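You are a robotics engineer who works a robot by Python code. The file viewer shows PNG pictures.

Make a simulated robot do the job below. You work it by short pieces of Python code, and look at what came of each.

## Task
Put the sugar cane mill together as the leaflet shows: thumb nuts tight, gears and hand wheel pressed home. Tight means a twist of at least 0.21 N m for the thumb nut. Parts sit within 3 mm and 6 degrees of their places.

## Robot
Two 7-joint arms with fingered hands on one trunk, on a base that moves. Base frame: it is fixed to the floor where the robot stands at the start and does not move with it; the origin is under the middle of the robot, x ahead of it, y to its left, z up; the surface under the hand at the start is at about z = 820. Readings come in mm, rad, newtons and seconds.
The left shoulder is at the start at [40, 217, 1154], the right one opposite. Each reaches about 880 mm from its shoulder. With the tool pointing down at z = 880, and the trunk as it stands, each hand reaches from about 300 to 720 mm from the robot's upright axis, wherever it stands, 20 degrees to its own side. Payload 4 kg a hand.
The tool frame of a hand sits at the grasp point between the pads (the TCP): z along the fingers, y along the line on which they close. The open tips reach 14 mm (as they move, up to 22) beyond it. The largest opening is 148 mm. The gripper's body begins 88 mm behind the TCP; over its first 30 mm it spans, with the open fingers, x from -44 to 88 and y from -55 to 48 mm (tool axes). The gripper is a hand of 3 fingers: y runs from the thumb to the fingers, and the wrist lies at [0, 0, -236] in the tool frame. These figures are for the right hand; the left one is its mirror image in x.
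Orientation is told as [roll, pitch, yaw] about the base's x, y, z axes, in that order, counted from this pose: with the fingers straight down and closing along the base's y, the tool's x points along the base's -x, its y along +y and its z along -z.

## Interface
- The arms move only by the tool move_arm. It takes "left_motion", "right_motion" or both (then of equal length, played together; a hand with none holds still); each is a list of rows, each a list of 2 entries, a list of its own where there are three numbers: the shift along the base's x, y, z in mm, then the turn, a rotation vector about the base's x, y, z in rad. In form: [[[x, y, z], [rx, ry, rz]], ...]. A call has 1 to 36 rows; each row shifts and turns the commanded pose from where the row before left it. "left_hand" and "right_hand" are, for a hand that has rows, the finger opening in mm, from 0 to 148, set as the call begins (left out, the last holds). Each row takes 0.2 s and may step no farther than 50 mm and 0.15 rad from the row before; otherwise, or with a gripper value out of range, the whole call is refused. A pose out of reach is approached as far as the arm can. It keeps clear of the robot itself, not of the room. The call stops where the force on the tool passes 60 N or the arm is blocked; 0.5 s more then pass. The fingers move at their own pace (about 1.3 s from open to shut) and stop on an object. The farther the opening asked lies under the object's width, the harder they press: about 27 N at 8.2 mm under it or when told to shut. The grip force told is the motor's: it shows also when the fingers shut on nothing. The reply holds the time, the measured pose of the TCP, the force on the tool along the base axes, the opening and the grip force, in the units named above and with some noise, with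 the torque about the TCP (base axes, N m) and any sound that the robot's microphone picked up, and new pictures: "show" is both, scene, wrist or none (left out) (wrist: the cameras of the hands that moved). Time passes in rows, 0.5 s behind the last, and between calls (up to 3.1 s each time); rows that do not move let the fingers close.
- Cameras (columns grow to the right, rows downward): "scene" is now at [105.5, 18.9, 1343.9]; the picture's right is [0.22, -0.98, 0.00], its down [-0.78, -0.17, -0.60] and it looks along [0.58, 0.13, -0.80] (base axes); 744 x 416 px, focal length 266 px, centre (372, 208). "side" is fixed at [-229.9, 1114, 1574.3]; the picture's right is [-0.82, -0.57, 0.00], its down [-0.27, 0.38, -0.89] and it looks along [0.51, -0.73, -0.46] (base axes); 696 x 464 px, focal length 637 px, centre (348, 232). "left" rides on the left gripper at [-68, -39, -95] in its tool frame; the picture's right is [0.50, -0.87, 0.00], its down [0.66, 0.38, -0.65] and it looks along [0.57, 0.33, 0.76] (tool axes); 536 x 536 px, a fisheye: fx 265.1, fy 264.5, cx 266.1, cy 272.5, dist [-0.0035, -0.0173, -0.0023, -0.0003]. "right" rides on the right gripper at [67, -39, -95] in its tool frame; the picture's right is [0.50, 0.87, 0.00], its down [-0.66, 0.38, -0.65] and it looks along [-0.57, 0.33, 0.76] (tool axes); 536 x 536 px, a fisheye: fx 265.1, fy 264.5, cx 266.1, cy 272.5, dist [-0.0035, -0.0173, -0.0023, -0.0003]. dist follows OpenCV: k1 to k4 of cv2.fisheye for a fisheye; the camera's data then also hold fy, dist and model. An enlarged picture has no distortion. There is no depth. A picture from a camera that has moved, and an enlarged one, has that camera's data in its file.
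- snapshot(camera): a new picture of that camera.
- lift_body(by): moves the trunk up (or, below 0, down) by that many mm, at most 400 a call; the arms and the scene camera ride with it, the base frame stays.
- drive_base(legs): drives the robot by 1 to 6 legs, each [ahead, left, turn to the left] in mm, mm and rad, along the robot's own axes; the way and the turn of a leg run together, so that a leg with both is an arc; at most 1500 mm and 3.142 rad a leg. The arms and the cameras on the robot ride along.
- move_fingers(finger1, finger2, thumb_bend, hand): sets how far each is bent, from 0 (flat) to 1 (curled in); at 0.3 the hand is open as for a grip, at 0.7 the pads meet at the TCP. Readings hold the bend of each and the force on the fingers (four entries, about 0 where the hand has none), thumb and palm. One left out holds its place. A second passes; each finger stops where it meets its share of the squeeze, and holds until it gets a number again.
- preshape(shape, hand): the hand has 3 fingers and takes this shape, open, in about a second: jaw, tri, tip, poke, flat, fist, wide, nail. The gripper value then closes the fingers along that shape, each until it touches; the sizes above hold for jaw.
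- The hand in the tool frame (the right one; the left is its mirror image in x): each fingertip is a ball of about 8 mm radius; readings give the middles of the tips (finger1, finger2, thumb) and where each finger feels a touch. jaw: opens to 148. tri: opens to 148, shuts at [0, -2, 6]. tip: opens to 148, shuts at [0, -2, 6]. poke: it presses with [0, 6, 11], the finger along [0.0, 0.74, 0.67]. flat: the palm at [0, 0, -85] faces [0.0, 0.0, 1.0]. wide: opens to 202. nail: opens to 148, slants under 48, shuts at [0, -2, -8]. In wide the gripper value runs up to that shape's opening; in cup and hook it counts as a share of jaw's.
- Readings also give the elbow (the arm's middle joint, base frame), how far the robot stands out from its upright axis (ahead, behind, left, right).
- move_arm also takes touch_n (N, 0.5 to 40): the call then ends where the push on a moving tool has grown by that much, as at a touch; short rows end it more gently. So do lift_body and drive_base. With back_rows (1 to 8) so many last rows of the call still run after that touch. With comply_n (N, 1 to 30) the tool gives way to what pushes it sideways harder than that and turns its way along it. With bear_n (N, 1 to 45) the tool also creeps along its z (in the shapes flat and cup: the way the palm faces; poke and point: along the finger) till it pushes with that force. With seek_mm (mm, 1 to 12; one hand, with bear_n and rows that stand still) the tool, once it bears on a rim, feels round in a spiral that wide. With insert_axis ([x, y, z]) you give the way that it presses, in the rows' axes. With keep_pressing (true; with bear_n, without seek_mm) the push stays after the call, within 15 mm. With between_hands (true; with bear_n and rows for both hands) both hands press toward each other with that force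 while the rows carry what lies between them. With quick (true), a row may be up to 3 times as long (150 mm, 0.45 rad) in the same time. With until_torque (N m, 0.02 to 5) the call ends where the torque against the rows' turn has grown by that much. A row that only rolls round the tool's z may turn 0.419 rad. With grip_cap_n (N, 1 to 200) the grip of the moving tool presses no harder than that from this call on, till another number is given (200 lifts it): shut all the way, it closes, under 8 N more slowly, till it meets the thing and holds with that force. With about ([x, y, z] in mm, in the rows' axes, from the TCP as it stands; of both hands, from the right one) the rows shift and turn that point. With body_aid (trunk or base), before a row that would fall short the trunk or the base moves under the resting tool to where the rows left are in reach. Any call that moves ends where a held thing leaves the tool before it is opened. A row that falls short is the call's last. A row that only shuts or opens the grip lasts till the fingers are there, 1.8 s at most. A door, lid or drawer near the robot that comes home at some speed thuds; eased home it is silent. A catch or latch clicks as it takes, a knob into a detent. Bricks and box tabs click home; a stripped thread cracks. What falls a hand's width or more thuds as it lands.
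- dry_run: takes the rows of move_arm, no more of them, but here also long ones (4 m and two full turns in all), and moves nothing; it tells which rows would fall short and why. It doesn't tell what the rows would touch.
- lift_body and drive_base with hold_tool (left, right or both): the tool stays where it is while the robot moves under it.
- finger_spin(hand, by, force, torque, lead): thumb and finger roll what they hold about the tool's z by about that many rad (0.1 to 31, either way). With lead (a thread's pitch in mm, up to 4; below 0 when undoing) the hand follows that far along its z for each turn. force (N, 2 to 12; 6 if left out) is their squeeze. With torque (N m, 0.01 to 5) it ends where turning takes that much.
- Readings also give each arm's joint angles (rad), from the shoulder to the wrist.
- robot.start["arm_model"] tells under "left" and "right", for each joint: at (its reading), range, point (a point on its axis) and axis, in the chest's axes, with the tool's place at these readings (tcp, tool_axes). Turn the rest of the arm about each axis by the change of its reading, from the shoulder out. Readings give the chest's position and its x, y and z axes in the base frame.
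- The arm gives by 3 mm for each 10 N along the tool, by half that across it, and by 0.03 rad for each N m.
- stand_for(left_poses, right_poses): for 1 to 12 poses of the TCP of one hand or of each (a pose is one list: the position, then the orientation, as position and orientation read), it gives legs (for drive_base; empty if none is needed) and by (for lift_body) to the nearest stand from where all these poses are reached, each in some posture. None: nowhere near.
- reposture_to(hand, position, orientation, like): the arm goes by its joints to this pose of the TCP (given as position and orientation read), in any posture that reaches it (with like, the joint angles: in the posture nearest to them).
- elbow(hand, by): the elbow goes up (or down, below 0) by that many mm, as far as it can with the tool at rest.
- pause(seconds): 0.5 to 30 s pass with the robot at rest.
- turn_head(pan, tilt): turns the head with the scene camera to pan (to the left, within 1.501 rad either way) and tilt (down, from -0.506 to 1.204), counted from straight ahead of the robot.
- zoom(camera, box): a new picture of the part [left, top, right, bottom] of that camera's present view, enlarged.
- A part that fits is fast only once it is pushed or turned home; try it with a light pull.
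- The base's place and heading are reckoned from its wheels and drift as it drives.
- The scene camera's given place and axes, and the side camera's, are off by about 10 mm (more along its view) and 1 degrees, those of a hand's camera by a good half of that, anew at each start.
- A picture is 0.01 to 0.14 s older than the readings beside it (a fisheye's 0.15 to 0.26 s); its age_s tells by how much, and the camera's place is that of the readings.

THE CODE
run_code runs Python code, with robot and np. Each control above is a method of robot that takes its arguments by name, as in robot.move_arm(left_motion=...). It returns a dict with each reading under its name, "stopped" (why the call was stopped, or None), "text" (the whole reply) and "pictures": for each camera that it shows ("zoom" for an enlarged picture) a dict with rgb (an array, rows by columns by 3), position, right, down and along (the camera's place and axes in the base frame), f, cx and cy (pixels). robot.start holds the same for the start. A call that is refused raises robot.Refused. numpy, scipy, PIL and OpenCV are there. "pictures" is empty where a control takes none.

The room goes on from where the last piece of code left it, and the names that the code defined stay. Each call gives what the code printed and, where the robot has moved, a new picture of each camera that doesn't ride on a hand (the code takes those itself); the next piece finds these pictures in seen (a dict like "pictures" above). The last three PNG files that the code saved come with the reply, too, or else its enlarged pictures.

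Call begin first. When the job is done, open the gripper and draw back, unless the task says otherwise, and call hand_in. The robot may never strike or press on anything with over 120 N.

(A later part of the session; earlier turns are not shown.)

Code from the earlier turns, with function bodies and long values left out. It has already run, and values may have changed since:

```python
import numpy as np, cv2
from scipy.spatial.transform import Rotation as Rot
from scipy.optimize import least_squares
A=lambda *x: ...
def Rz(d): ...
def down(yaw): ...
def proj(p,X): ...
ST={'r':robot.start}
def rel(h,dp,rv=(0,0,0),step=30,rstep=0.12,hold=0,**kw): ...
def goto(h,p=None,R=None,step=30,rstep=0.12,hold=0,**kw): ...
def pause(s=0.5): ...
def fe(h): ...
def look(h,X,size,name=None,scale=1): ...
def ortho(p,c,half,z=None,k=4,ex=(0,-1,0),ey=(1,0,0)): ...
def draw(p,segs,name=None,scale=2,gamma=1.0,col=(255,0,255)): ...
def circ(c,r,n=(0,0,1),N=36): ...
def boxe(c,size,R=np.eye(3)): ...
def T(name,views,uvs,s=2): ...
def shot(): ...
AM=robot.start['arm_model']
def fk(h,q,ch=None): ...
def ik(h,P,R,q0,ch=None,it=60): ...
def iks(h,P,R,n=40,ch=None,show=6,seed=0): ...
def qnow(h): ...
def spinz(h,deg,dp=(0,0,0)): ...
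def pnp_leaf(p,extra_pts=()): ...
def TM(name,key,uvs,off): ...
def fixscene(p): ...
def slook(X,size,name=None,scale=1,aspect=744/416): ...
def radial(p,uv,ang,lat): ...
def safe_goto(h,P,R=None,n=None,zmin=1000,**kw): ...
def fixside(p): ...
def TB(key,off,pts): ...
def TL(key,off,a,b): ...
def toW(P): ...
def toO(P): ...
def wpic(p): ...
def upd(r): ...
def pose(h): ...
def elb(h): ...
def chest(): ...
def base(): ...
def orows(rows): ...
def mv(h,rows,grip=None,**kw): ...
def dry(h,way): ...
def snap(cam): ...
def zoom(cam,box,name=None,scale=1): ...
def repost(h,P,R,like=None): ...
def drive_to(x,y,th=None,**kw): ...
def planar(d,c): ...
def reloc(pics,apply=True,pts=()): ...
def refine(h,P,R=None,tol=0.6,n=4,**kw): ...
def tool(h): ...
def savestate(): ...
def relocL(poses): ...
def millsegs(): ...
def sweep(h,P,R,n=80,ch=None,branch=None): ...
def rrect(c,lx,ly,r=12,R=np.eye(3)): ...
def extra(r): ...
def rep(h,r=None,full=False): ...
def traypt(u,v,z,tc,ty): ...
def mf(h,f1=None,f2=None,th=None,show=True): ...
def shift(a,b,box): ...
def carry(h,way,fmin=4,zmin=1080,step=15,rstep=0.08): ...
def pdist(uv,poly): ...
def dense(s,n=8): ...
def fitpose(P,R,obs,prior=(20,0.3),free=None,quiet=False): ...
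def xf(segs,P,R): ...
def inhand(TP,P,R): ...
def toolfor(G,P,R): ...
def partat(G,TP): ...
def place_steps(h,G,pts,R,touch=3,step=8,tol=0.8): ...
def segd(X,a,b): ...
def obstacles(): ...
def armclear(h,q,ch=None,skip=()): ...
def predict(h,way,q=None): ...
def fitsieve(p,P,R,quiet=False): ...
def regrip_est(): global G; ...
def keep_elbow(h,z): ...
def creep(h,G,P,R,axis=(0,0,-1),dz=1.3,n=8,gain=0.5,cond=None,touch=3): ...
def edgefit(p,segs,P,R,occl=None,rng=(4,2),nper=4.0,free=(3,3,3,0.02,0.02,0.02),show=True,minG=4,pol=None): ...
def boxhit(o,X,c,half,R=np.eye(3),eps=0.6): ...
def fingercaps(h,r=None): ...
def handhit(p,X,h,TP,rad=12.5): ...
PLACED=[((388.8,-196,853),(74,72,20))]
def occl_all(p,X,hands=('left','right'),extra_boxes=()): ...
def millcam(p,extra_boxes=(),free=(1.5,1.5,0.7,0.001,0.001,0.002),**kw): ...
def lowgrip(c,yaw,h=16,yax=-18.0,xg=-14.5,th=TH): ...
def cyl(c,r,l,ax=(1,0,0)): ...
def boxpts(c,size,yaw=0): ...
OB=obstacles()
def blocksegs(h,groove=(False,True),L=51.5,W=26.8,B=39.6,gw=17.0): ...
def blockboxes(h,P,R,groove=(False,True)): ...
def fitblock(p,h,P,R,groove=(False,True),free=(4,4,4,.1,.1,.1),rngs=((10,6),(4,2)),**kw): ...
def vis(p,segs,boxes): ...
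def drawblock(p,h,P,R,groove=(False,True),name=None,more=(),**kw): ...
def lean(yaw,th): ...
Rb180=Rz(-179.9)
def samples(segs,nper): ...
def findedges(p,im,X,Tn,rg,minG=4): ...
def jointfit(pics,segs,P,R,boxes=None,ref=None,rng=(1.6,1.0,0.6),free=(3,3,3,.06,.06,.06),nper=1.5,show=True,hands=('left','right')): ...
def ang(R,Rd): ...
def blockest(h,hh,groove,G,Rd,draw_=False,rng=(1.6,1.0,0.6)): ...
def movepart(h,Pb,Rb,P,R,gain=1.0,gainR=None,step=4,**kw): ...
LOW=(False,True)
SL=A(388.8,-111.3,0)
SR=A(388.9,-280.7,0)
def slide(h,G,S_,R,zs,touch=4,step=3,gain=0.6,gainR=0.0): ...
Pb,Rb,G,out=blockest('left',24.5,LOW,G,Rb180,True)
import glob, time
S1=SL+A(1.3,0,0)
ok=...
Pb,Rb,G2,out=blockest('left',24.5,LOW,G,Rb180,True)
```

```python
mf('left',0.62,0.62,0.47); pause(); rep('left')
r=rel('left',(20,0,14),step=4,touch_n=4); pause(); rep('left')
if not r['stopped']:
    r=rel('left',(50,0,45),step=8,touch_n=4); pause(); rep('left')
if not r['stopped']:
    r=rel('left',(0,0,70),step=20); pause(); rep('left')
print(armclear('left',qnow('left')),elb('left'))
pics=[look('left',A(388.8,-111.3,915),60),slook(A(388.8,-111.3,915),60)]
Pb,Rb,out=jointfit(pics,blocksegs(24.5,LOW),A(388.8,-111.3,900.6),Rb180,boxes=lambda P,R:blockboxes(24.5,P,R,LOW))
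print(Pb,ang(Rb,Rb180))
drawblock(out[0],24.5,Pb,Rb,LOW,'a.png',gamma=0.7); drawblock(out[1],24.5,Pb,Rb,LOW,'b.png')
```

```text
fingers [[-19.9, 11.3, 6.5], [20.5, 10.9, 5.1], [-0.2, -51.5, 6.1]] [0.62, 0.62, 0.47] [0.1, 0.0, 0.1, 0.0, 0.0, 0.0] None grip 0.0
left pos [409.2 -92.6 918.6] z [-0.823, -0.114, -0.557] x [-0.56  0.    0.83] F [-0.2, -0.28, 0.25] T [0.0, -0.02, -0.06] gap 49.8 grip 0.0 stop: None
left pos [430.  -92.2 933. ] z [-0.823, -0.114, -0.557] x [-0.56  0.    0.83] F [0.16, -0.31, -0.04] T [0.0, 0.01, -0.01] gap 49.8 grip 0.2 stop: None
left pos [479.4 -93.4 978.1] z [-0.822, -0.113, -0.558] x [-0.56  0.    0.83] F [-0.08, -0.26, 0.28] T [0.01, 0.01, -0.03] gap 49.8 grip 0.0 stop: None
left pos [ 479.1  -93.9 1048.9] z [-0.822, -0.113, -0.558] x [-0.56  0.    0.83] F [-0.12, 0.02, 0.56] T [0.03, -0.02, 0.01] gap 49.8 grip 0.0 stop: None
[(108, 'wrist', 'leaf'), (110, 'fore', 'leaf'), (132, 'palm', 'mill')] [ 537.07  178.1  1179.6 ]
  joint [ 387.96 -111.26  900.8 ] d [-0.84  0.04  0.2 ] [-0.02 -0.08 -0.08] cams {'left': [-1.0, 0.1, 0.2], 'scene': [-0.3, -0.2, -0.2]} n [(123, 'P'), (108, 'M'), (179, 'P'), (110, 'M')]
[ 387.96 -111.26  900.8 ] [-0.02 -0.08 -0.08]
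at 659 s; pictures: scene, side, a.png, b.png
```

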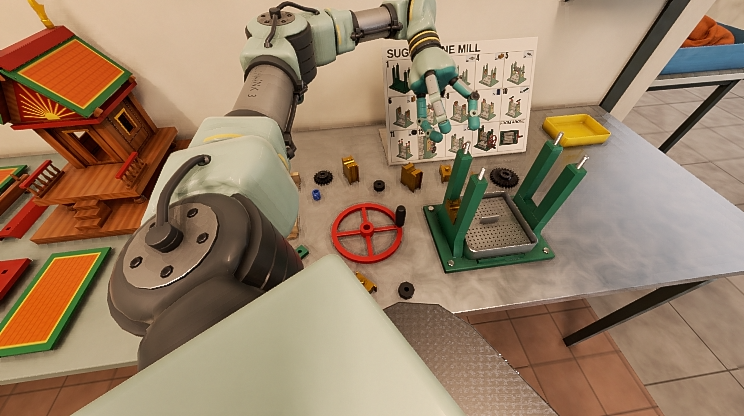

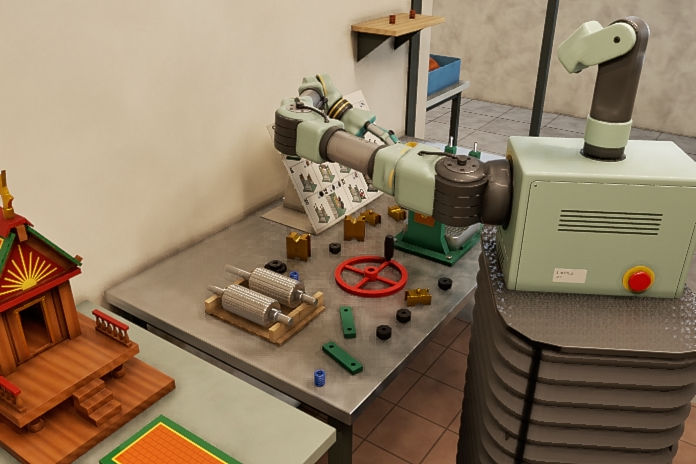

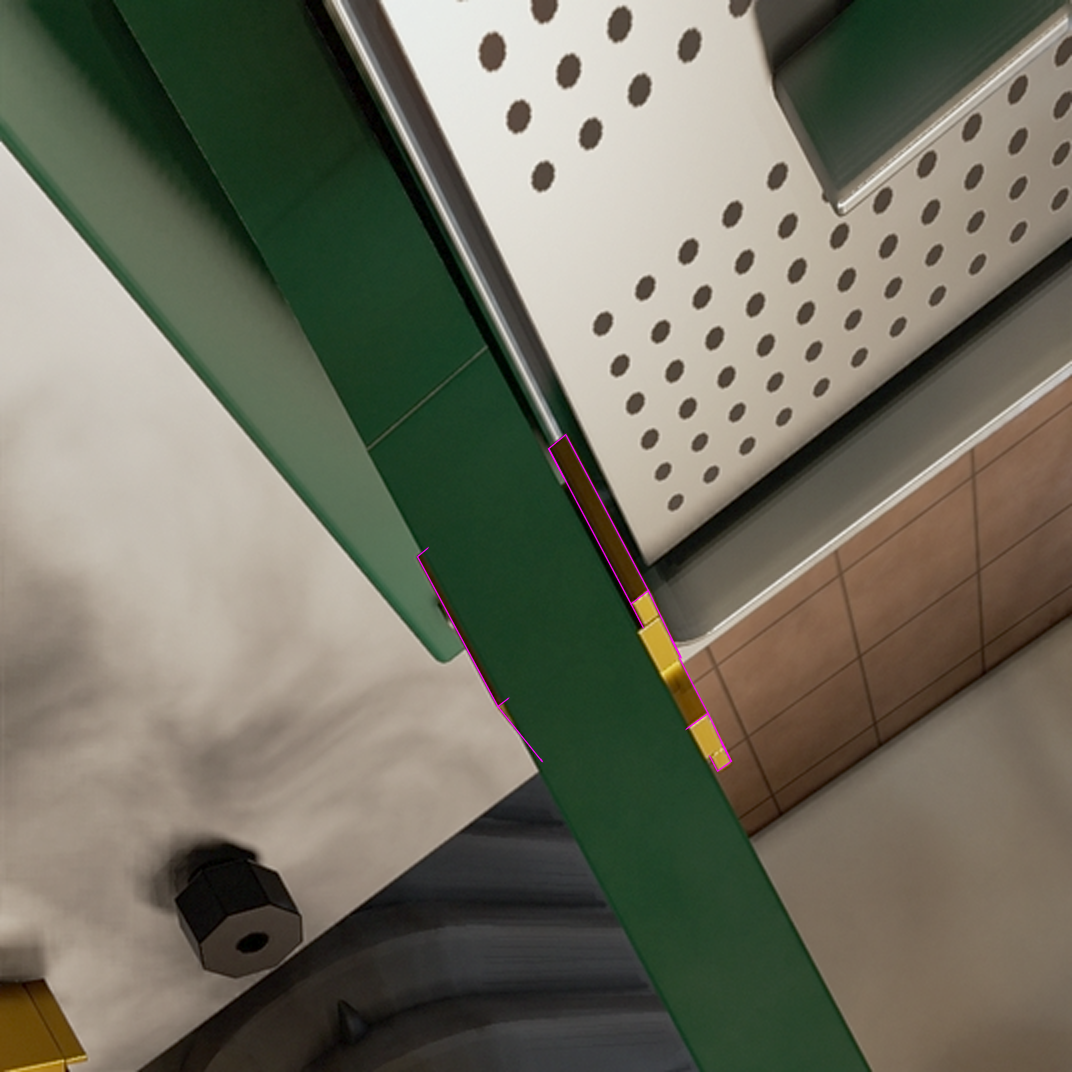

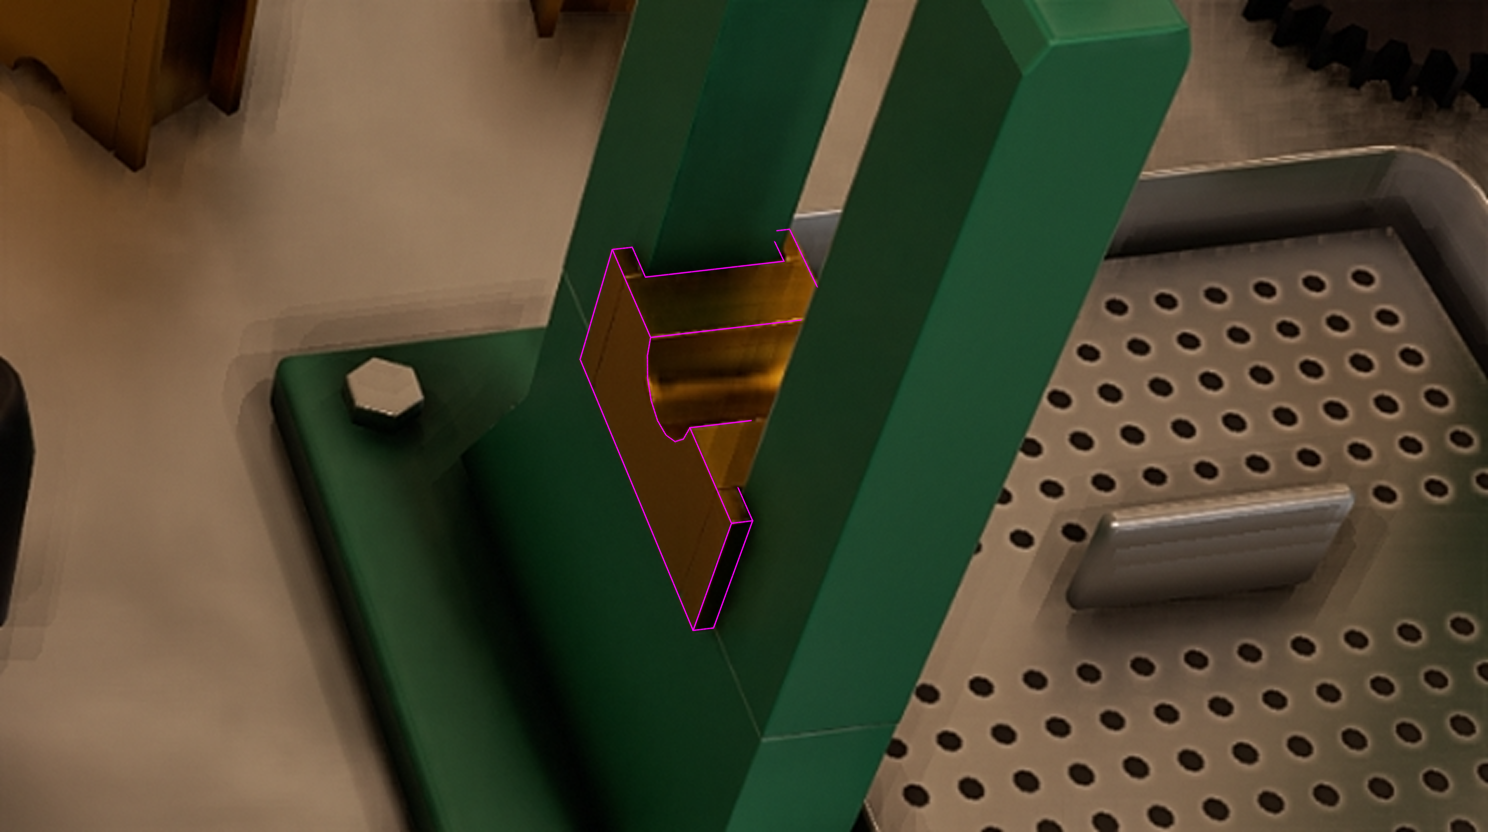

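```python
PLACED.append(((388.3,-111.3,912),(25.7,13.4,11)))
def small(v):
    return isinstance(v,np.ndarray) and v.shape in((3,),(2,))
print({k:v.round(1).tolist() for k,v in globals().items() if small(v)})
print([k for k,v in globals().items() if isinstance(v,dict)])
print(lowgrip(A(0,0,820.8),180)); print(lowgrip(A(0,0,820.8),0))
print(A(AM['left']['range']).T)
print(sorted(glob.glob('*.png'))[:50])
```

```text
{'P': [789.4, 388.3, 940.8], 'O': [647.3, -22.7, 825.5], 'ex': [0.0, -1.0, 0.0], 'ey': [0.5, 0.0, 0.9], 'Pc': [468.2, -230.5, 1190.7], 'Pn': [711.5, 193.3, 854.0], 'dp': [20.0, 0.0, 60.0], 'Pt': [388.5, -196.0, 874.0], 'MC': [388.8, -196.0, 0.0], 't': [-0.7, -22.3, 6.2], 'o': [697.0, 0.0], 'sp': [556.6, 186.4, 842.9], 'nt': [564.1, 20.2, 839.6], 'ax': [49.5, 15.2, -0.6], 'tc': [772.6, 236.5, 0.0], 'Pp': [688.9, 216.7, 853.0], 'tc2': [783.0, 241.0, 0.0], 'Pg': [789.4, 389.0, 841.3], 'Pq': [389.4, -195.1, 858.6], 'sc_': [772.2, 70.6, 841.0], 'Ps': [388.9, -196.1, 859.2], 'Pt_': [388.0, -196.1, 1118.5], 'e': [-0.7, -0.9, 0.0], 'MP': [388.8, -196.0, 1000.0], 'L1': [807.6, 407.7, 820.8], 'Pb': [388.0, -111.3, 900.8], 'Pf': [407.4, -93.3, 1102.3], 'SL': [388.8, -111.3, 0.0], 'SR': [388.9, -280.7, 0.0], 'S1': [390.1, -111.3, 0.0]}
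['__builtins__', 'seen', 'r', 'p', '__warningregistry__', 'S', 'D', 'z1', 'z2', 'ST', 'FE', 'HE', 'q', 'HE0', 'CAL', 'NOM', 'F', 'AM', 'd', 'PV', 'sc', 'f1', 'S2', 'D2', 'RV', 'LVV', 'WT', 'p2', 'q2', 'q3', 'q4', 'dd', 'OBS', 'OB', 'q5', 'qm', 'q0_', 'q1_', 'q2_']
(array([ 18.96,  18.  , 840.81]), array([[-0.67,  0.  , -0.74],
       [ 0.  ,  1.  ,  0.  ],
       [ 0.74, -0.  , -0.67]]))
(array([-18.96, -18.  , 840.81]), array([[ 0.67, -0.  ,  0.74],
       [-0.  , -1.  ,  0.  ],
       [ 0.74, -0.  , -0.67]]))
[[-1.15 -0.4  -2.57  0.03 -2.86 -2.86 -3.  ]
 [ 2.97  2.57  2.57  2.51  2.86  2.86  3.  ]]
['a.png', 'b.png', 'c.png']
at 659 s; pictures: none, as the robot has not moved
```

```python
L2=A(542.1,-235.2,820.8); yL2=-25.9
STG=A(745,95,820.8)
Pl,Rl=lowgrip(STG,-90)
Pin,Rin=toolfor(G,SR+A(0,0,901),Rb180)
way=[(A(500,-150,1130),down(0)),(L2+A(5,12,200),down(yL2)),(L2+A(5,12,20),down(yL2)),(L2+A(5,12,250),down(yL2)),(A(600,0,1050),down(20)),(STG+A(0,0,150),down(90)),(STG+A(0,0,20),down(90)),(STG+A(0,0,80),down(90)),(Pl+A(0,0,60),Rl),(Pl,Rl),(Pl+A(0,0,150),Rl),(A(520,-50,1100),lean(-135,48)),(Pin+A(0,0,175),Rin),(Pin,Rin)]
predict('left',way)
dry('left',way[:9]);
```

```text
-> [ 500. -150. 1130.] q [ 2.19  0.79 -1.9   1.42 -1.94  2.19 -0.69] elb [ 494.  122. 1302.] err 0.000 (133, 'wrist', 'leaf')
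   -> [ 547. -223. 1021.] q [ 1.92  0.65 -1.91  1.12 -1.9   1.93 -1.18] elb [ 490.   50. 1244.] err 0.000 (117, 'palm', 'mill')
   -> [ 547. -223.  841.] q [ 1.57  0.68 -1.83  1.15 -1.93  1.58 -0.98] elb [ 501.   45. 1140.] err 0.000 (64, 'fore', 'mill')
   -> [ 547. -223. 1071.] q [ 2.01  0.61 -1.94  1.03 -1.89  2.04 -1.29] elb [ 478.   45. 1272.] err 0.000 (73, 'palm', 'mill')
   -> [ 600.    0. 1050.] q [ 2.23  1.23 -2.01  1.6  -2.12  2.18 -0.59] elb [ 524.  263. 1230.] err 0.000 (116, 'cam', 'leaf')
   -> [745.  95. 971.] q [ 1.98  1.3  -1.97  1.06 -2.13  1.99  0.14] elb [ 529.  272. 1189.] err 0.000 (75, 'cam', 'wall')
   -> [745.  95. 841.] q [ 1.61  1.29 -1.92  1.05 -1.86  1.56  0.32] elb [ 533.  264. 1144.] err 0.000 (63, 'wrist', 'leaf')
   -> [745.  95. 901.] q [ 1.78  1.31 -1.93  1.08 -1.99  1.75  0.26] elb [ 531.  272. 1164.] err 0.000 (64, 'palm', 'leaf')
   -> [727. 114. 901.] q [ 1.68  1.69 -1.99  1.18 -0.9   1.15 -0.18] elb [ 482.  398. 1136.] err 0.000 (77, 'cam', 'table')
   -> [727. 114. 841.] q [ 1.63  1.6  -2.24  1.09 -0.52  1.04 -0.43] elb [ 496.  373. 1132.] err 0.000 (18, 'cam', 'table')
   -> [727. 114. 991.] q [ 1.76  1.73 -1.71  1.23 -1.27  1.41  0.01] elb [ 475.  409. 1140.] err 0.000 (42, 'cam', 'table')
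   -> [ 520.  -50. 1100.] q [ 1.84  1.42 -1.53  1.56 -1.34  1.79 -0.05] elb [ 521.  310. 1173.] err 0.000 (103, 'cam', 'wall')
   -> [ 408. -262. 1096.] q [ 1.73  0.58 -1.66  0.76 -1.3   2.25 -0.92] elb [ 481.   15. 1197.] err 0.001 (99, 'cam', 'mill')
   -> [ 408. -262.  921.] q [ 1.43  0.56 -1.64  0.72 -1.26  2.03 -1.03] elb [ 478.   10. 1102.] err 0.000 (39, 'palm', 'mill')
dry: every row is in reach
at 659 s; pictures: scene, side
```

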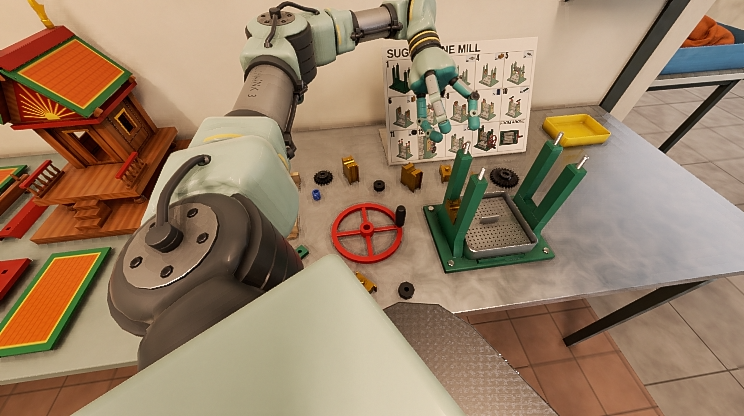

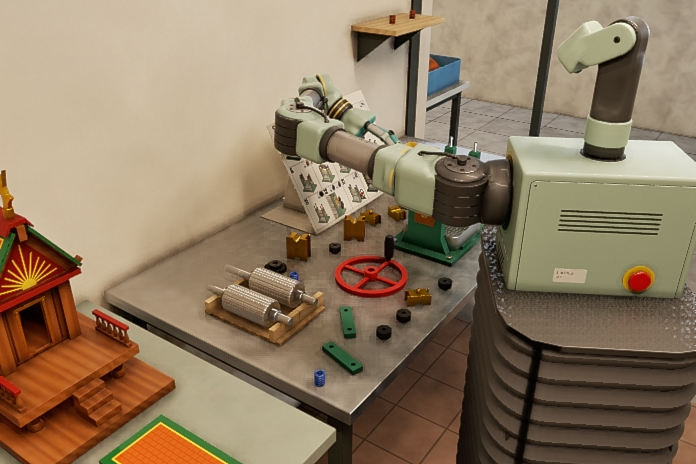

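```python
def vgrip(c,psi,h,yax=-13.4,xo=0):
    """vertical tool pose: the part's axis point c lies at tool y=yax; tip middles h above c"""
    R=down(psi); return A(c)+A(0,0,h+6)-R@A(xo,yax,0),R
goto('left',A(490,-130,1130),lean(180,25))
goto('left',A(535,-215,1060),down(yL2)); print(elb('left'))
Pg,Rg=vgrip(L2,yL2,14)
goto('left',Pg+A(0,0,70),Rg); 
mf('left',0.64,0.64,0.45); pause(); print(elb('left'),armclear('left',qnow('left')))
pics=[look('left',L2+A(0,0,12),45),slook(L2+A(0,0,12),45)]
Pb,Rb=fitblock(pics[0],24.5,L2,Rz(yL2),LOW,free=(4,4,0.3,0.002,0.002,0.1))
print(Pb,ang(Rb,np.eye(3)))
drawblock(pics[0],24.5,Pb,Rb,LOW,'a.png',gamma=0.7,scale=1.5); drawblock(pics[1],24.5,Pb,Rb,LOW,'b.png',scale=1)
```

```text
!! off [-1.09 -2.26  1.9 ] [-0.05 -0.04 -0.45]
[ 488.41   64.74 1276.5 ]
  fingers [[-16.7, 10.0, 5.3], [17.0, 9.4, 6.3], [-0.1, -53.8, 5.9]] [0.64, 0.64, 0.45] [0.1, 0.0, 0.0, 0.1, 0.1, 0.0] None grip 0.0
[ 503.8    55.59 1188.1 ] [(75, 'palm', 'mill'), (91, 'wrist', 'mill'), (100, 'fore', 'mill')]
  edgefit d [ 0.45 -0.18 -0.33] [-0.58 -0.12 -0.01] n 290 of 296 inl 180 med 0.53
  edgefit d [ 0.03 -0.02  0.02] [-0.03 -0.05 -0.01] n 289 of 296 inl 220 med 0.35
[ 542.58 -235.41  820.49] [ -0.56  -0.31 -25.92]
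at 666 s; pictures: scene, side, a.png, b.png
```

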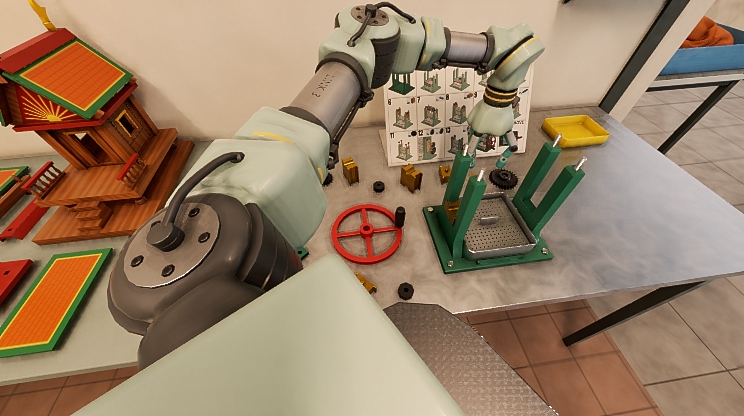

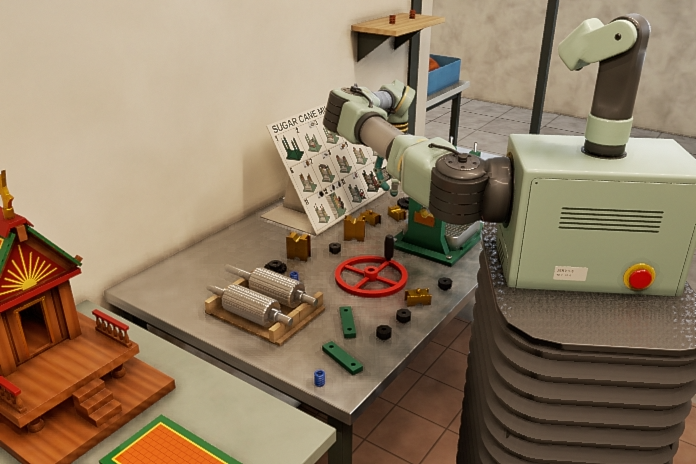

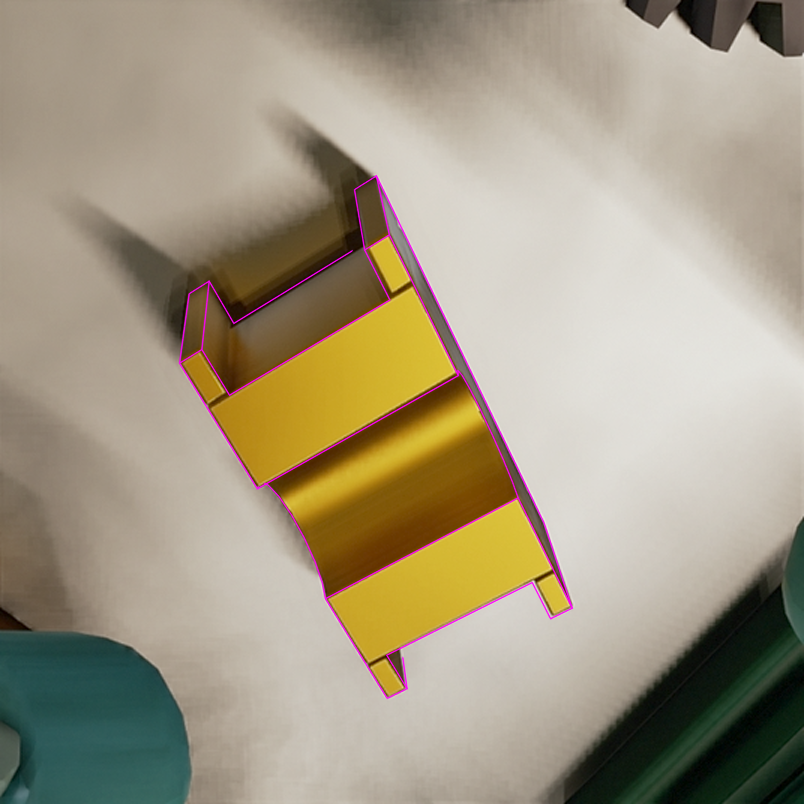

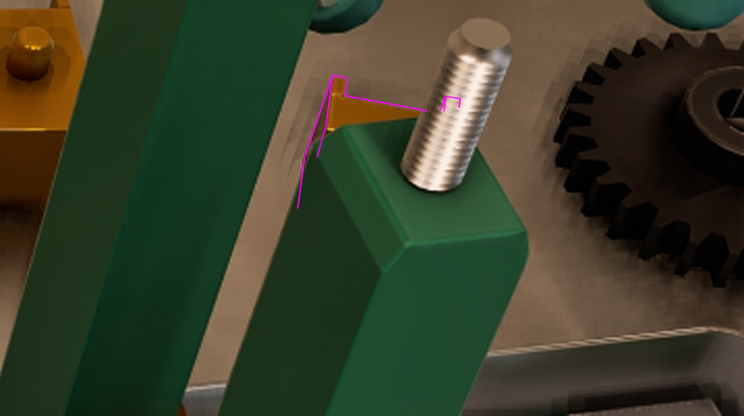

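```python
L2=A(542.5,-235.4,820.8)
Pg,Rg=vgrip(L2,yL2,14,yax=-13.0)
mf('left',0.61,0.61,0.49)
goto('left',Pg+A(0,0,28),Rg,step=15); refine('left',Pg+A(0,0,26),Rg)
r=goto('left',Pg,Rg,step=5,touch_n=3); refine('left',Pg,Rg); rep('left')
mf('left',0.645,0.645,0.52)
mf('left',th=0.72); pause(); rep('left',full=True)
r=rel('left',(0,0,12),step=3); pause(1); rep('left',full=True)
TP=tool('left')
p=look('left',L2+A(0,0,24),45)
Pb,Rb=fitblock(p,24.5,L2+A(0,0,12),Rz(yL2),LOW)
print(Pb,ang(Rb,Rz(yL2)))
drawblock(p,24.5,Pb,Rb,LOW,'a.png',gamma=0.7,scale=1.5)
G=inhand(p['tool'],Pb,Rb); print(G)
```

```text
fingers [[-21.0, 12.5, 6.1], [22.4, 11.8, 6.0], [0.8, -47.7, 6.4]] [0.62, 0.61, 0.49] [0.0, 0.0, 0.1, 0.0, 0.1, 0.0] None grip 0.1
   refine 3 [-0.63 -0.2   0.42] [ 0.09 -0.27 -0.13]
   refine 3 [-0.04  0.48 -0.44] [ 0.23  0.12 -0.16]
left pos [ 548.6 -224.9  841.6] z [-0.007, -0.002, -1.0] x [-0.9   0.44  0.  ] F [0.04, -0.05, -0.34] T [0.02, -0.02, 0.03] gap 47.5 grip 0.1 stop: None
  fingers [[-16.7, 9.9, 5.1], [16.6, 10.1, 5.9], [-0.5, -41.2, 6.4]] [0.64, 0.64, 0.52] [0.0, 0.1, 0.0, 0.0, 0.1, 0.0] None grip 0.0
  fingers [[-15.9, 10.5, 5.8], [16.6, 10.1, 5.9], [-0.2, -27.1, 12.3]] [0.64, 0.64, 0.66] [9.2, 8.8, 0.0, 0.1, 16.3, 0.1] [[-17.3, 4.3, 8.2], [17.2, 4.5, 7.9], [-0.1, -21.6, 11.6]] grip 17.1
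left pos [ 548.  -223.9  842.1] z [-0.007, -0.005, -1.0] x [-0.9   0.43  0.  ] F [0.73, 1.53, 4.09] T [-0.04, 0.06, -0.05] gap 26.2 grip 17.4 stop: None
   tips [[-15.9, 10.5, 5.8], [16.6, 10.1, 5.9], [-0.2, -27.1, 12.3]] ff [9.3, 8.8, 16.1, 0.1] bend [0.64, 0.64, 0.66] touch [[-17.2, 5.1, 7.7], [17.2, 4.9, 7.5], [-0.3, -21.7, 11.5]] 
   q [1.581, 0.686, -1.862, 1.164, -1.899, 1.555, -0.967] elb [ 500.   50. 1147.]
left pos [ 549.7 -223.9  851.3] z [-0.007, -0.003, -1.0] x [-0.9   0.43  0.  ] F [-0.06, 0.21, -2.13] T [0.03, 0.02, -0.01] gap 26.6 grip 16.2 stop: None
   tips [[-17.5, 8.6, 5.9], [15.9, 9.1, 5.9], [0.1, -28.5, 11.3]] ff [8.2, 7.8, 16.3, 0.0] bend [0.64, 0.64, 0.66] touch [[-17.4, 3.8, 9.9], [17.5, 3.7, 9.1], [-0.7, -22.8, 11.9]] 
   q [1.602, 0.688, -1.868, 1.171, -1.899, 1.576, -0.974] elb [ 504.   52. 1153.]
  edgefit d [ 1.7   1.88 -2.86] [ 3.89 -5.05 -0.66] n 175 of 238 inl 69 med 1.29
  edgefit d [ 0.19 -0.04  0.19] [ 0.36 -0.6   0.35] n 161 of 233 inl 96 med 0.58
[ 544.39 -233.56  830.12] [ 4.28 -5.63 -0.31]
(array([  0.1, -11. ,  21.8]), array([[-1.  , -0.  ,  0.06],
       [-0.01,  0.99, -0.11],
       [-0.06, -0.12, -0.99]]))
at 684 s; pictures: scene, side, a.png
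```

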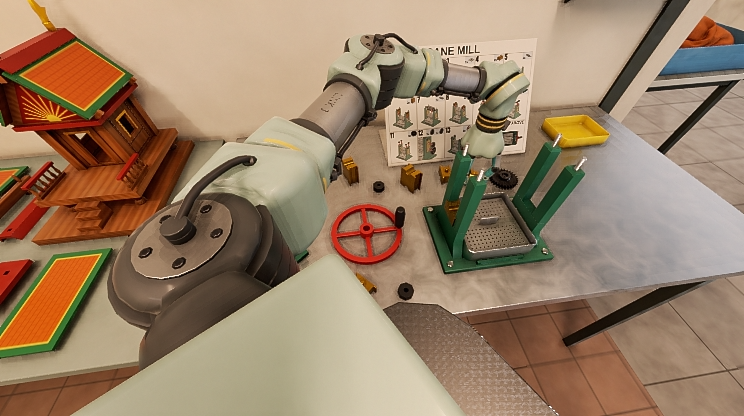

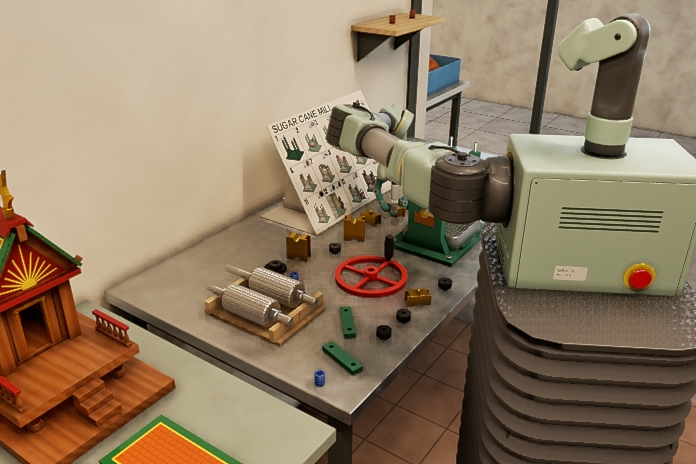

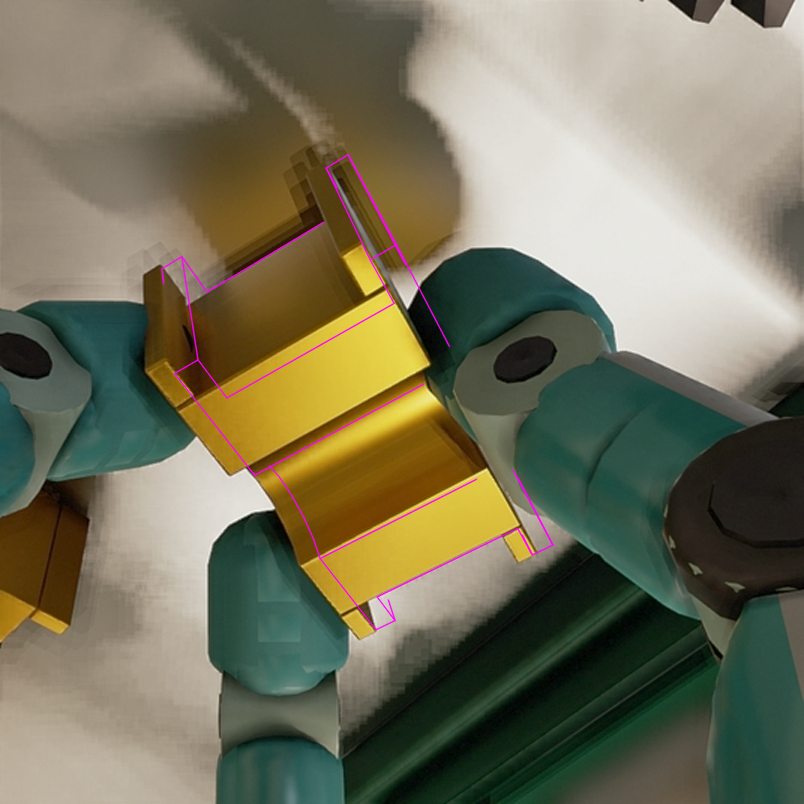

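```python
src='''
def msfit(pics,segs,P,R,boxes=None,n=24,sig=(2,2,2,.1,.1,.04),free=(6,6,6,.3,.3,.3),nper=1.5,seed=0,hands=('left','right'),pivot=(0,0,0),rngs=(3,2,1.2,0.7),show=True):
    """multi-start edge fit of a part; pivot (part frame) is where turns are taken about"""
    X,Tn=samples(segs,nper); pv=A(pivot); X=X-pv; P=A(P)+R@pv; rs=np.random.RandomState(seed)
    ims=[cv2.GaussianBlur(np.asarray(p['rgb']).astype(np.float32),(0,0),0.8) for p in pics]
    part=lambda x:(P+x[:3],Rot.from_rotvec(x[3:6]).as_matrix()@R)
    ks=[np.linalg.norm(P-p['position'])/p['f']*max(0.3,((P-p['position'])@p['along']/np.linalg.norm(P-p['position'])))**1.5 for p in pics]
    def visib(x):
        Pp,Rp=part(x); bx=boxes(Pp-Rp@pv,Rp) if boxes else []
        return [~occl_all(p,X@Rp.T+Pp,hands=hands,extra_boxes=bx) for p in pics]
    def run(x,rngs):
        V=visib(x)
        for j,rg in enumerate(rngs):
            if j==len(rngs)-1: V=visib(x)
            Pp,Rp=part(x); M=[]
            for p,im,k,v in zip(pics,ims,ks,V):
                if v.sum()==0: continue
                u,tg,nn=findedges(p,im,X[v]@Rp.T+Pp,Tn[v]@Rp.T,max(2,rg/k))
                if u.sum(): M.append((p,X[v][u],tg[u],nn[u],k))
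            def f(x):
                Pp,Rp=part(x); return np.concatenate([((proj(p,Xs@Rp.T+Pp)-tg)*nn).sum(1)*k/(0.25*rg) for p,Xs,tg,nn,k in M]+[x/A(free)])
            x=least_squares(f,x,loss='cauchy',x_scale=[1,1,1,.01,.01,.01],max_nfev=8).x
        Pp,Rp=part(x); sc=0; tot=0
        for p,im,k,v in zip(pics,ims,ks,V):
            if v.sum()==0: continue
            Xw=X[v]@Rp.T+Pp; u,tg,nn=findedges(p,im,Xw,Tn[v]@Rp.T,max(2,0.7/k),minG=6)
            sc+=(u*np.exp(-0.5*(((proj(p,Xw)-tg)*nn).sum(1)/max(0.9,0.2/k))**2)).sum(); tot+=v.sum()
        return sc/max(tot,1),x
    res=[run(np.zeros(6) if i==0 else rs.randn(6)*A(sig),rngs) for i in range(n)]
    res.sort(key=lambda t:-t[0])
    res+=[run(res[0][1]+rs.randn(6)*A(sig)*0.3,rngs[1:]) for i in range(n//3)]
    res.sort(key=lambda t:-t[0]); x=res[0][1]; Pp,Rp=part(x)
    if show: print('  msfit',[round(s,2) for s,_ in res[:5]],'d',x[:3],np.degrees(x[3:]))
    return Pp-Rp@pv,Rp
def vgrip(c,psi,h,yax=-13.4,xo=0):
    R=down(psi); return A(c)+A(0,0,h+6)-R@A(xo,yax,0),R
'''
open('lib11.py','w').write(src); exec(src)
t0=time.time()
Pb,Rb=msfit([p],blocksegs(24.5,LOW),L2+A(1,2,10),Rz(yL2),boxes=lambda P,R:blockboxes(24.5,P,R,LOW),pivot=(0,0,14))
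print(time.time()-t0,Pb,ang(Rb,Rz(yL2)))
drawblock(p,24.5,Pb,Rb,LOW,'a.png',gamma=0.7,scale=1.5)
G=inhand(p['tool'],Pb,Rb); print(G)
```

```text
msfit [np.float64(0.67), np.float64(0.67), np.float64(0.67), np.float64(0.67), np.float64(0.67)] d [ 0.95  1.11 -0.78] [ 7.15 -2.94 -0.49]
2.7866222858428955 [ 545.18 -230.55  830.15] [ 7.15 -2.94 -0.49]
(array([ 0.71, -7.95, 21.75]), array([[-1.  , -0.01, -0.  ],
       [-0.01,  0.99, -0.14],
       [ 0.  , -0.14, -0.99]]))
at 684 s; pictures: a.png
```

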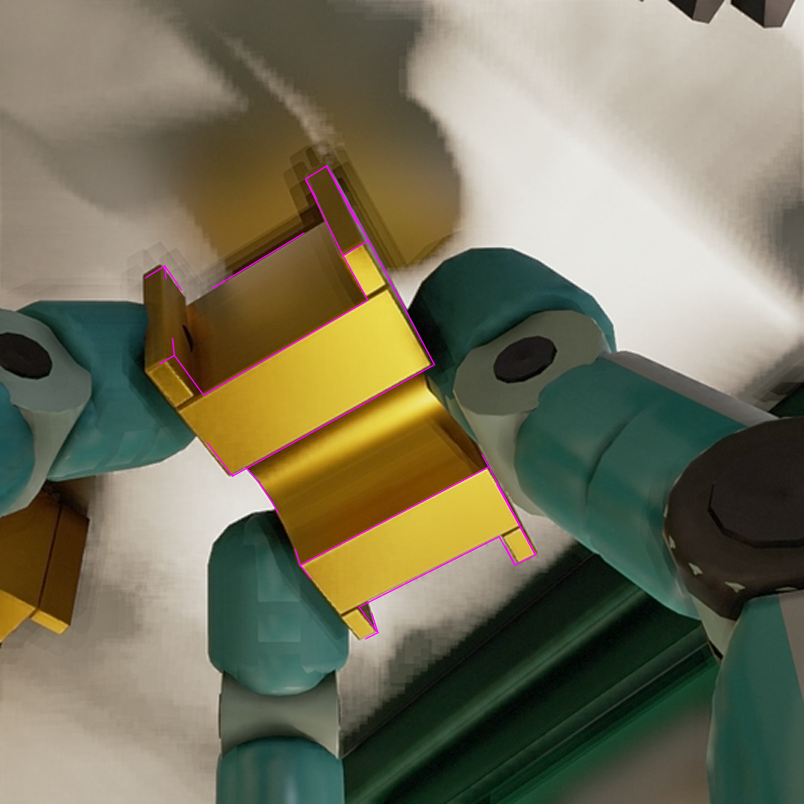

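```python
rel('left',(0,0,150),step=20); rep('left')
Rs=Rz(90)
Pt,Rt=toolfor(G,STG+A(0,0,120),Rs)
goto('left',A(600,-40,1010),down(20),step=25); print(elb('left'))
goto('left',Pt,Rt,step=25); print(elb('left'),armclear('left',qnow('left')))
Pt,Rt=toolfor(G,STG+A(0,0,20),Rs); goto('left',Pt,Rt,step=15); pause()
Pq,Rq=partat(G,tool('left')); p=look('left',Pq+A(0,0,12),45)
Pb,Rb=msfit([p],blocksegs(24.5,LOW),Pq,Rq,boxes=lambda P,R:blockboxes(24.5,P,R,LOW),pivot=(0,0,14),n=9,sig=(1,1,1,.03,.03,.02))
G=inhand(p['tool'],Pb,Rb); print(Pb,ang(Rb,Rs),G[0]); rep('left')
drawblock(p,24.5,Pb,Rb,LOW,'a.png',gamma=0.7,scale=1.2)
Pt,Rt=toolfor(G,STG+A(0,0,4),Rs); goto('left',Pt,Rt,step=5,touch_n=3); pause(); print(partat(G,tool('left'))[0])
for i in range(6):
    r=rel('left',(0,0,-1.5),step=1.5,touch_n=3); pause(0.6); Fm=ST['r']['left_mean force']; print(partat(G,tool('left'))[0],Fm)
    if Fm[2]>-0.3: break
```

```text
left pos [ 547.3 -222.5  999.5] z [-0.008, -0.005, -1.0] x [-0.9   0.43  0.  ] F [-0.5, 0.5, -2.5] T [0.0, -0.03, 0.01] gap 26.6 grip 16.3 stop: None
   !! off [-2.59  0.51 -5.2 ] [-0.45 -0.28  0.11]
[ 531.1   228.54 1224.1 ]
   !! off [ 1.85 -0.86  2.63] [-0.26 -0.12 -0.26]
[ 521.04  311.16 1176.7 ] [(92, 'palm', 'leaf'), (104, 'cam', 'wall'), (111, 'wrist', 'leaf')]
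  msfit [np.float64(0.73), np.float64(0.73), np.float64(0.73), np.float64(0.73), np.float64(0.72)] d [0.34 0.93 0.64] [ 0.78 -1.03  0.53]
[746.75  94.68 842.43] [ 0.65 -1.22  0.08] [-0.41 -8.63 21.2 ]
left pos [735.2  94.1 862.4] z [0.144, 0.0, -0.99] x [ 0. -1. -0.] F [-0.12, 0.1, -2.23] T [-0.01, 0.01, 0.0] gap 26.4 grip 16.3 stop: None
[745.46  95.52 823.71]
[745.48  95.3  823.04] [-0.2, 0.0, -2.1]
[746.23  95.44 821.87] [0.24, 0.05, -1.93]
[744.94  96.45 820.38] [0.25, 0.07, -1.04]
[744.83  96.58 820.19] [-0.18, -0.91, 0.81]
at 701 s; pictures: scene, side, a.png
```

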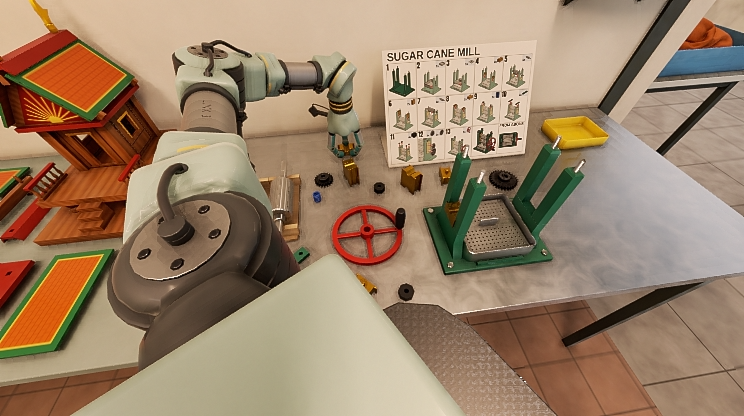

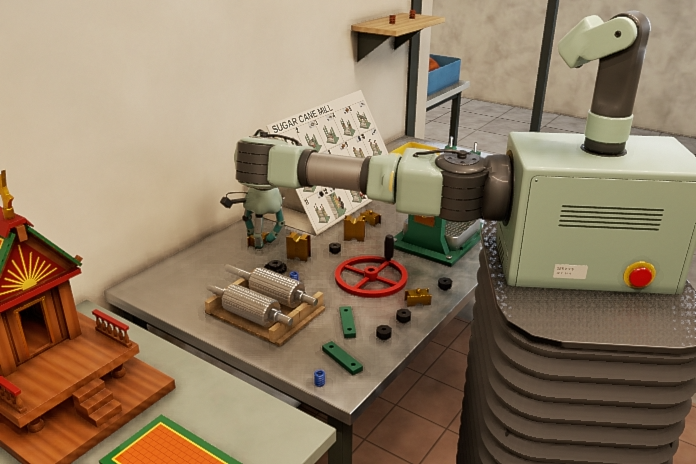

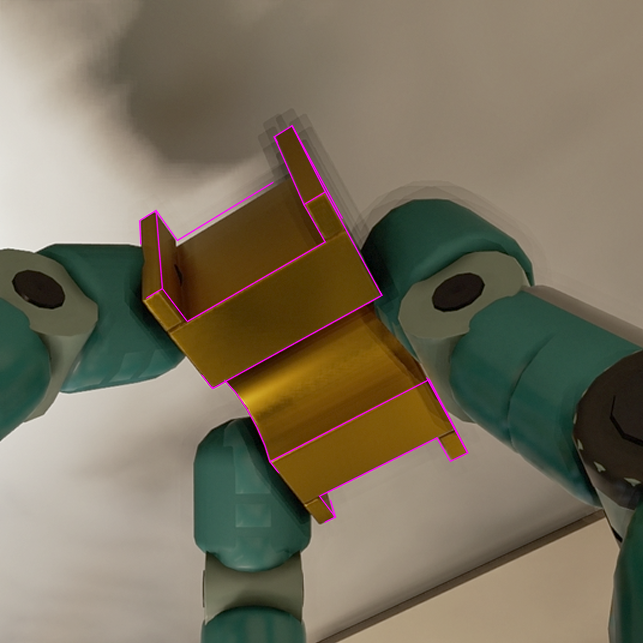

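```python
mf('left',0.6,0.6,0.48); rel('left',(0,0,25),step=6); rel('left',(0,0,45),step=20)
Pl,Rl=lowgrip(STG,-90)
goto('left',Pl+A(0,0,55),Rl,rstep=0.08); print(elb('left'),armclear('left',qnow('left')),qnow('left'))
goto('left',Pl+A(0,0,32),Rl,step=10); pause()
p=look('left',STG+A(0,0,12),45)
Pb,Rb=msfit([p],blocksegs(24.5,LOW),STG,Rs,boxes=lambda P,R:blockboxes(24.5,P,R,LOW),n=9,sig=(2,2,0.1,.001,.001,.03),free=(5,5,0.3,.003,.003,.1))
print(Pb,ang(Rb,Rs)); drawblock(p,24.5,Pb,Rb,LOW,'a.png',gamma=0.7,scale=1.5)
```

```text
fingers [[-22.9, 12.5, 6.1], [22.9, 13.1, 6.4], [0.6, -49.5, 5.7]] [0.6, 0.6, 0.48] [0.0, 0.0, 0.0, 0.0, 0.1, 0.0] None grip 0.0
[ 481.33  398.49 1135.7 ] [(74, 'cam', 'table'), (80, 'cam', 'rollB'), (86, 'palm', 'rollB')] [ 1.7   1.69 -2.03  1.18 -0.87  1.14 -0.19]
   !! off [-0.29  2.21 -2.19] [0.19 0.11 0.19]
  msfit [np.float64(0.77), np.float64(0.76), np.float64(0.76), np.float64(0.76), np.float64(0.76)] d [-1.11  1.44 -0.85] [-0.06  0.02  0.36]
[743.89  96.44 819.95] [-0.06  0.02  0.36]
at 709 s; pictures: scene, side, a.png
```

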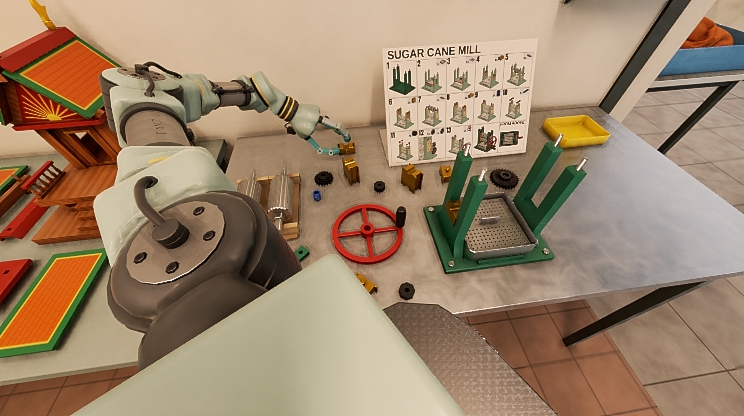

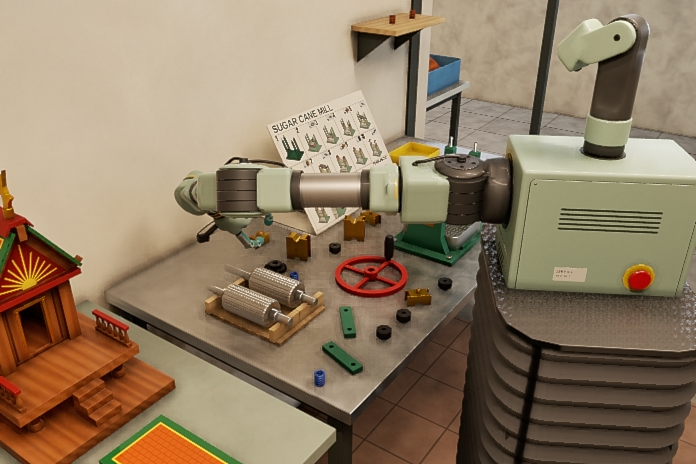

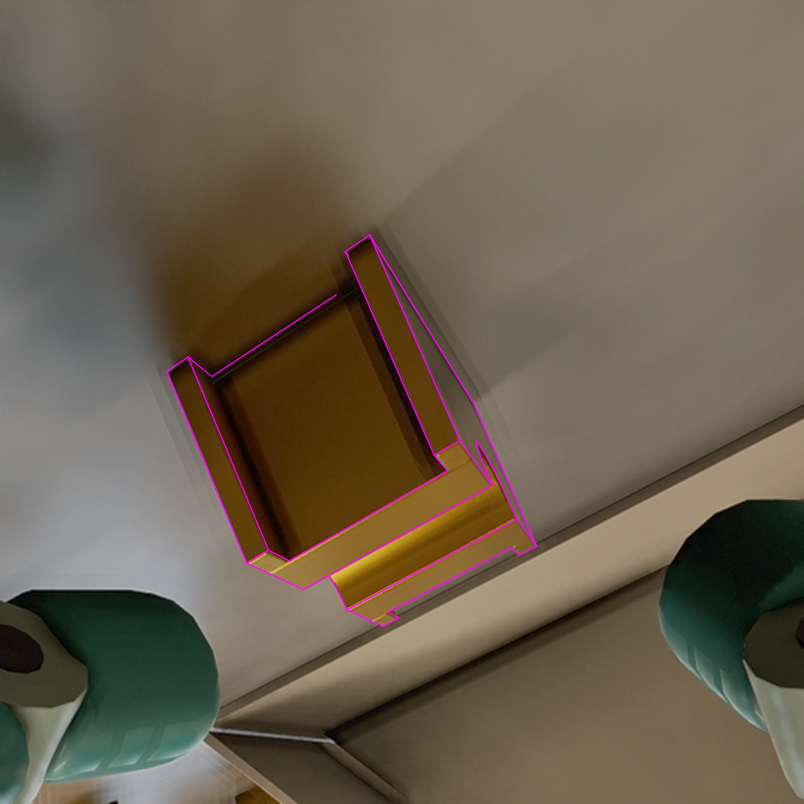

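```python
c=A(743.9,96.4,820.8)
mf('left',0.70,0.70,0.48)
Pl,Rl=lowgrip(c,-89.7,h=17,yax=-22)
refine('left',Pl+A(0,0,26),Rl,n=2)
r=goto('left',Pl+A(0,0,4),Rl,step=4,touch_n=2.5); pause(); rep('left',full=True)
if not r['stopped']:
    r=goto('left',Pl,Rl,step=2,touch_n=2.5); refine('left',Pl,Rl,touch_n=2.5); rep('left',full=True)
p=look('left',c+A(0,0,12),55); drawblock(p,24.5,c,Rz(90.3),LOW,'a.png',gamma=0.7,scale=1.5)
p=slook(c+A(0,30,30),70,'b.png',2)
```

```text
fingers [[-8.4, 3.7, 7.6], [7.0, 3.9, 6.1], [0.6, -49.5, 5.7]] [0.69, 0.7, 0.48] [0.1, 0.1, 0.0, 0.0, 0.0, 0.1] None grip 0.1
   refine 1 [-0.24 -0.63 -1.  ] [-0.08 -0.43 -0.07]
left pos [720.4 114.6 844.6] z [0.002, -0.745, -0.667] x [ 0.01 -0.67  0.74] F [0.0, 0.03, 0.07] T [-0.01, 0.0, 0.02] gap 38.9 grip 0.1 stop: None
   tips [[-7.7, 4.0, 5.2], [7.0, 3.9, 6.1], [0.6, -49.5, 5.7]] ff [0.0, 0.0, 0.0, 0.2] bend [0.7, 0.7, 0.48] touch None 
   q [1.635, 1.635, -2.199, 1.159, -0.583, 1.012, -0.37] elb [ 489.  385. 1134.]
   refine 3 [ 0.89 -0.56 -0.35] [-0.07  0.05 -0.06]
left pos [721.  115.7 841.8] z [0.007, -0.743, -0.669] x [ 0.   -0.67  0.74] F [-0.6, -0.62, 0.0] T [0.0, 0.04, 0.02] gap 38.9 grip 0.0 stop: None
   tips [[-7.7, 4.0, 5.2], [7.0, 3.9, 6.1], [0.6, -49.5, 5.7]] ff [0.0, 0.0, 0.0, 0.0] bend [0.7, 0.7, 0.48] touch None 
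   q [1.627, 1.634, -2.204, 1.159, -0.564, 1.004, -0.386] elb [ 490.  390. 1136.]
at 721 s; pictures: scene, side, a.png, b.png
```

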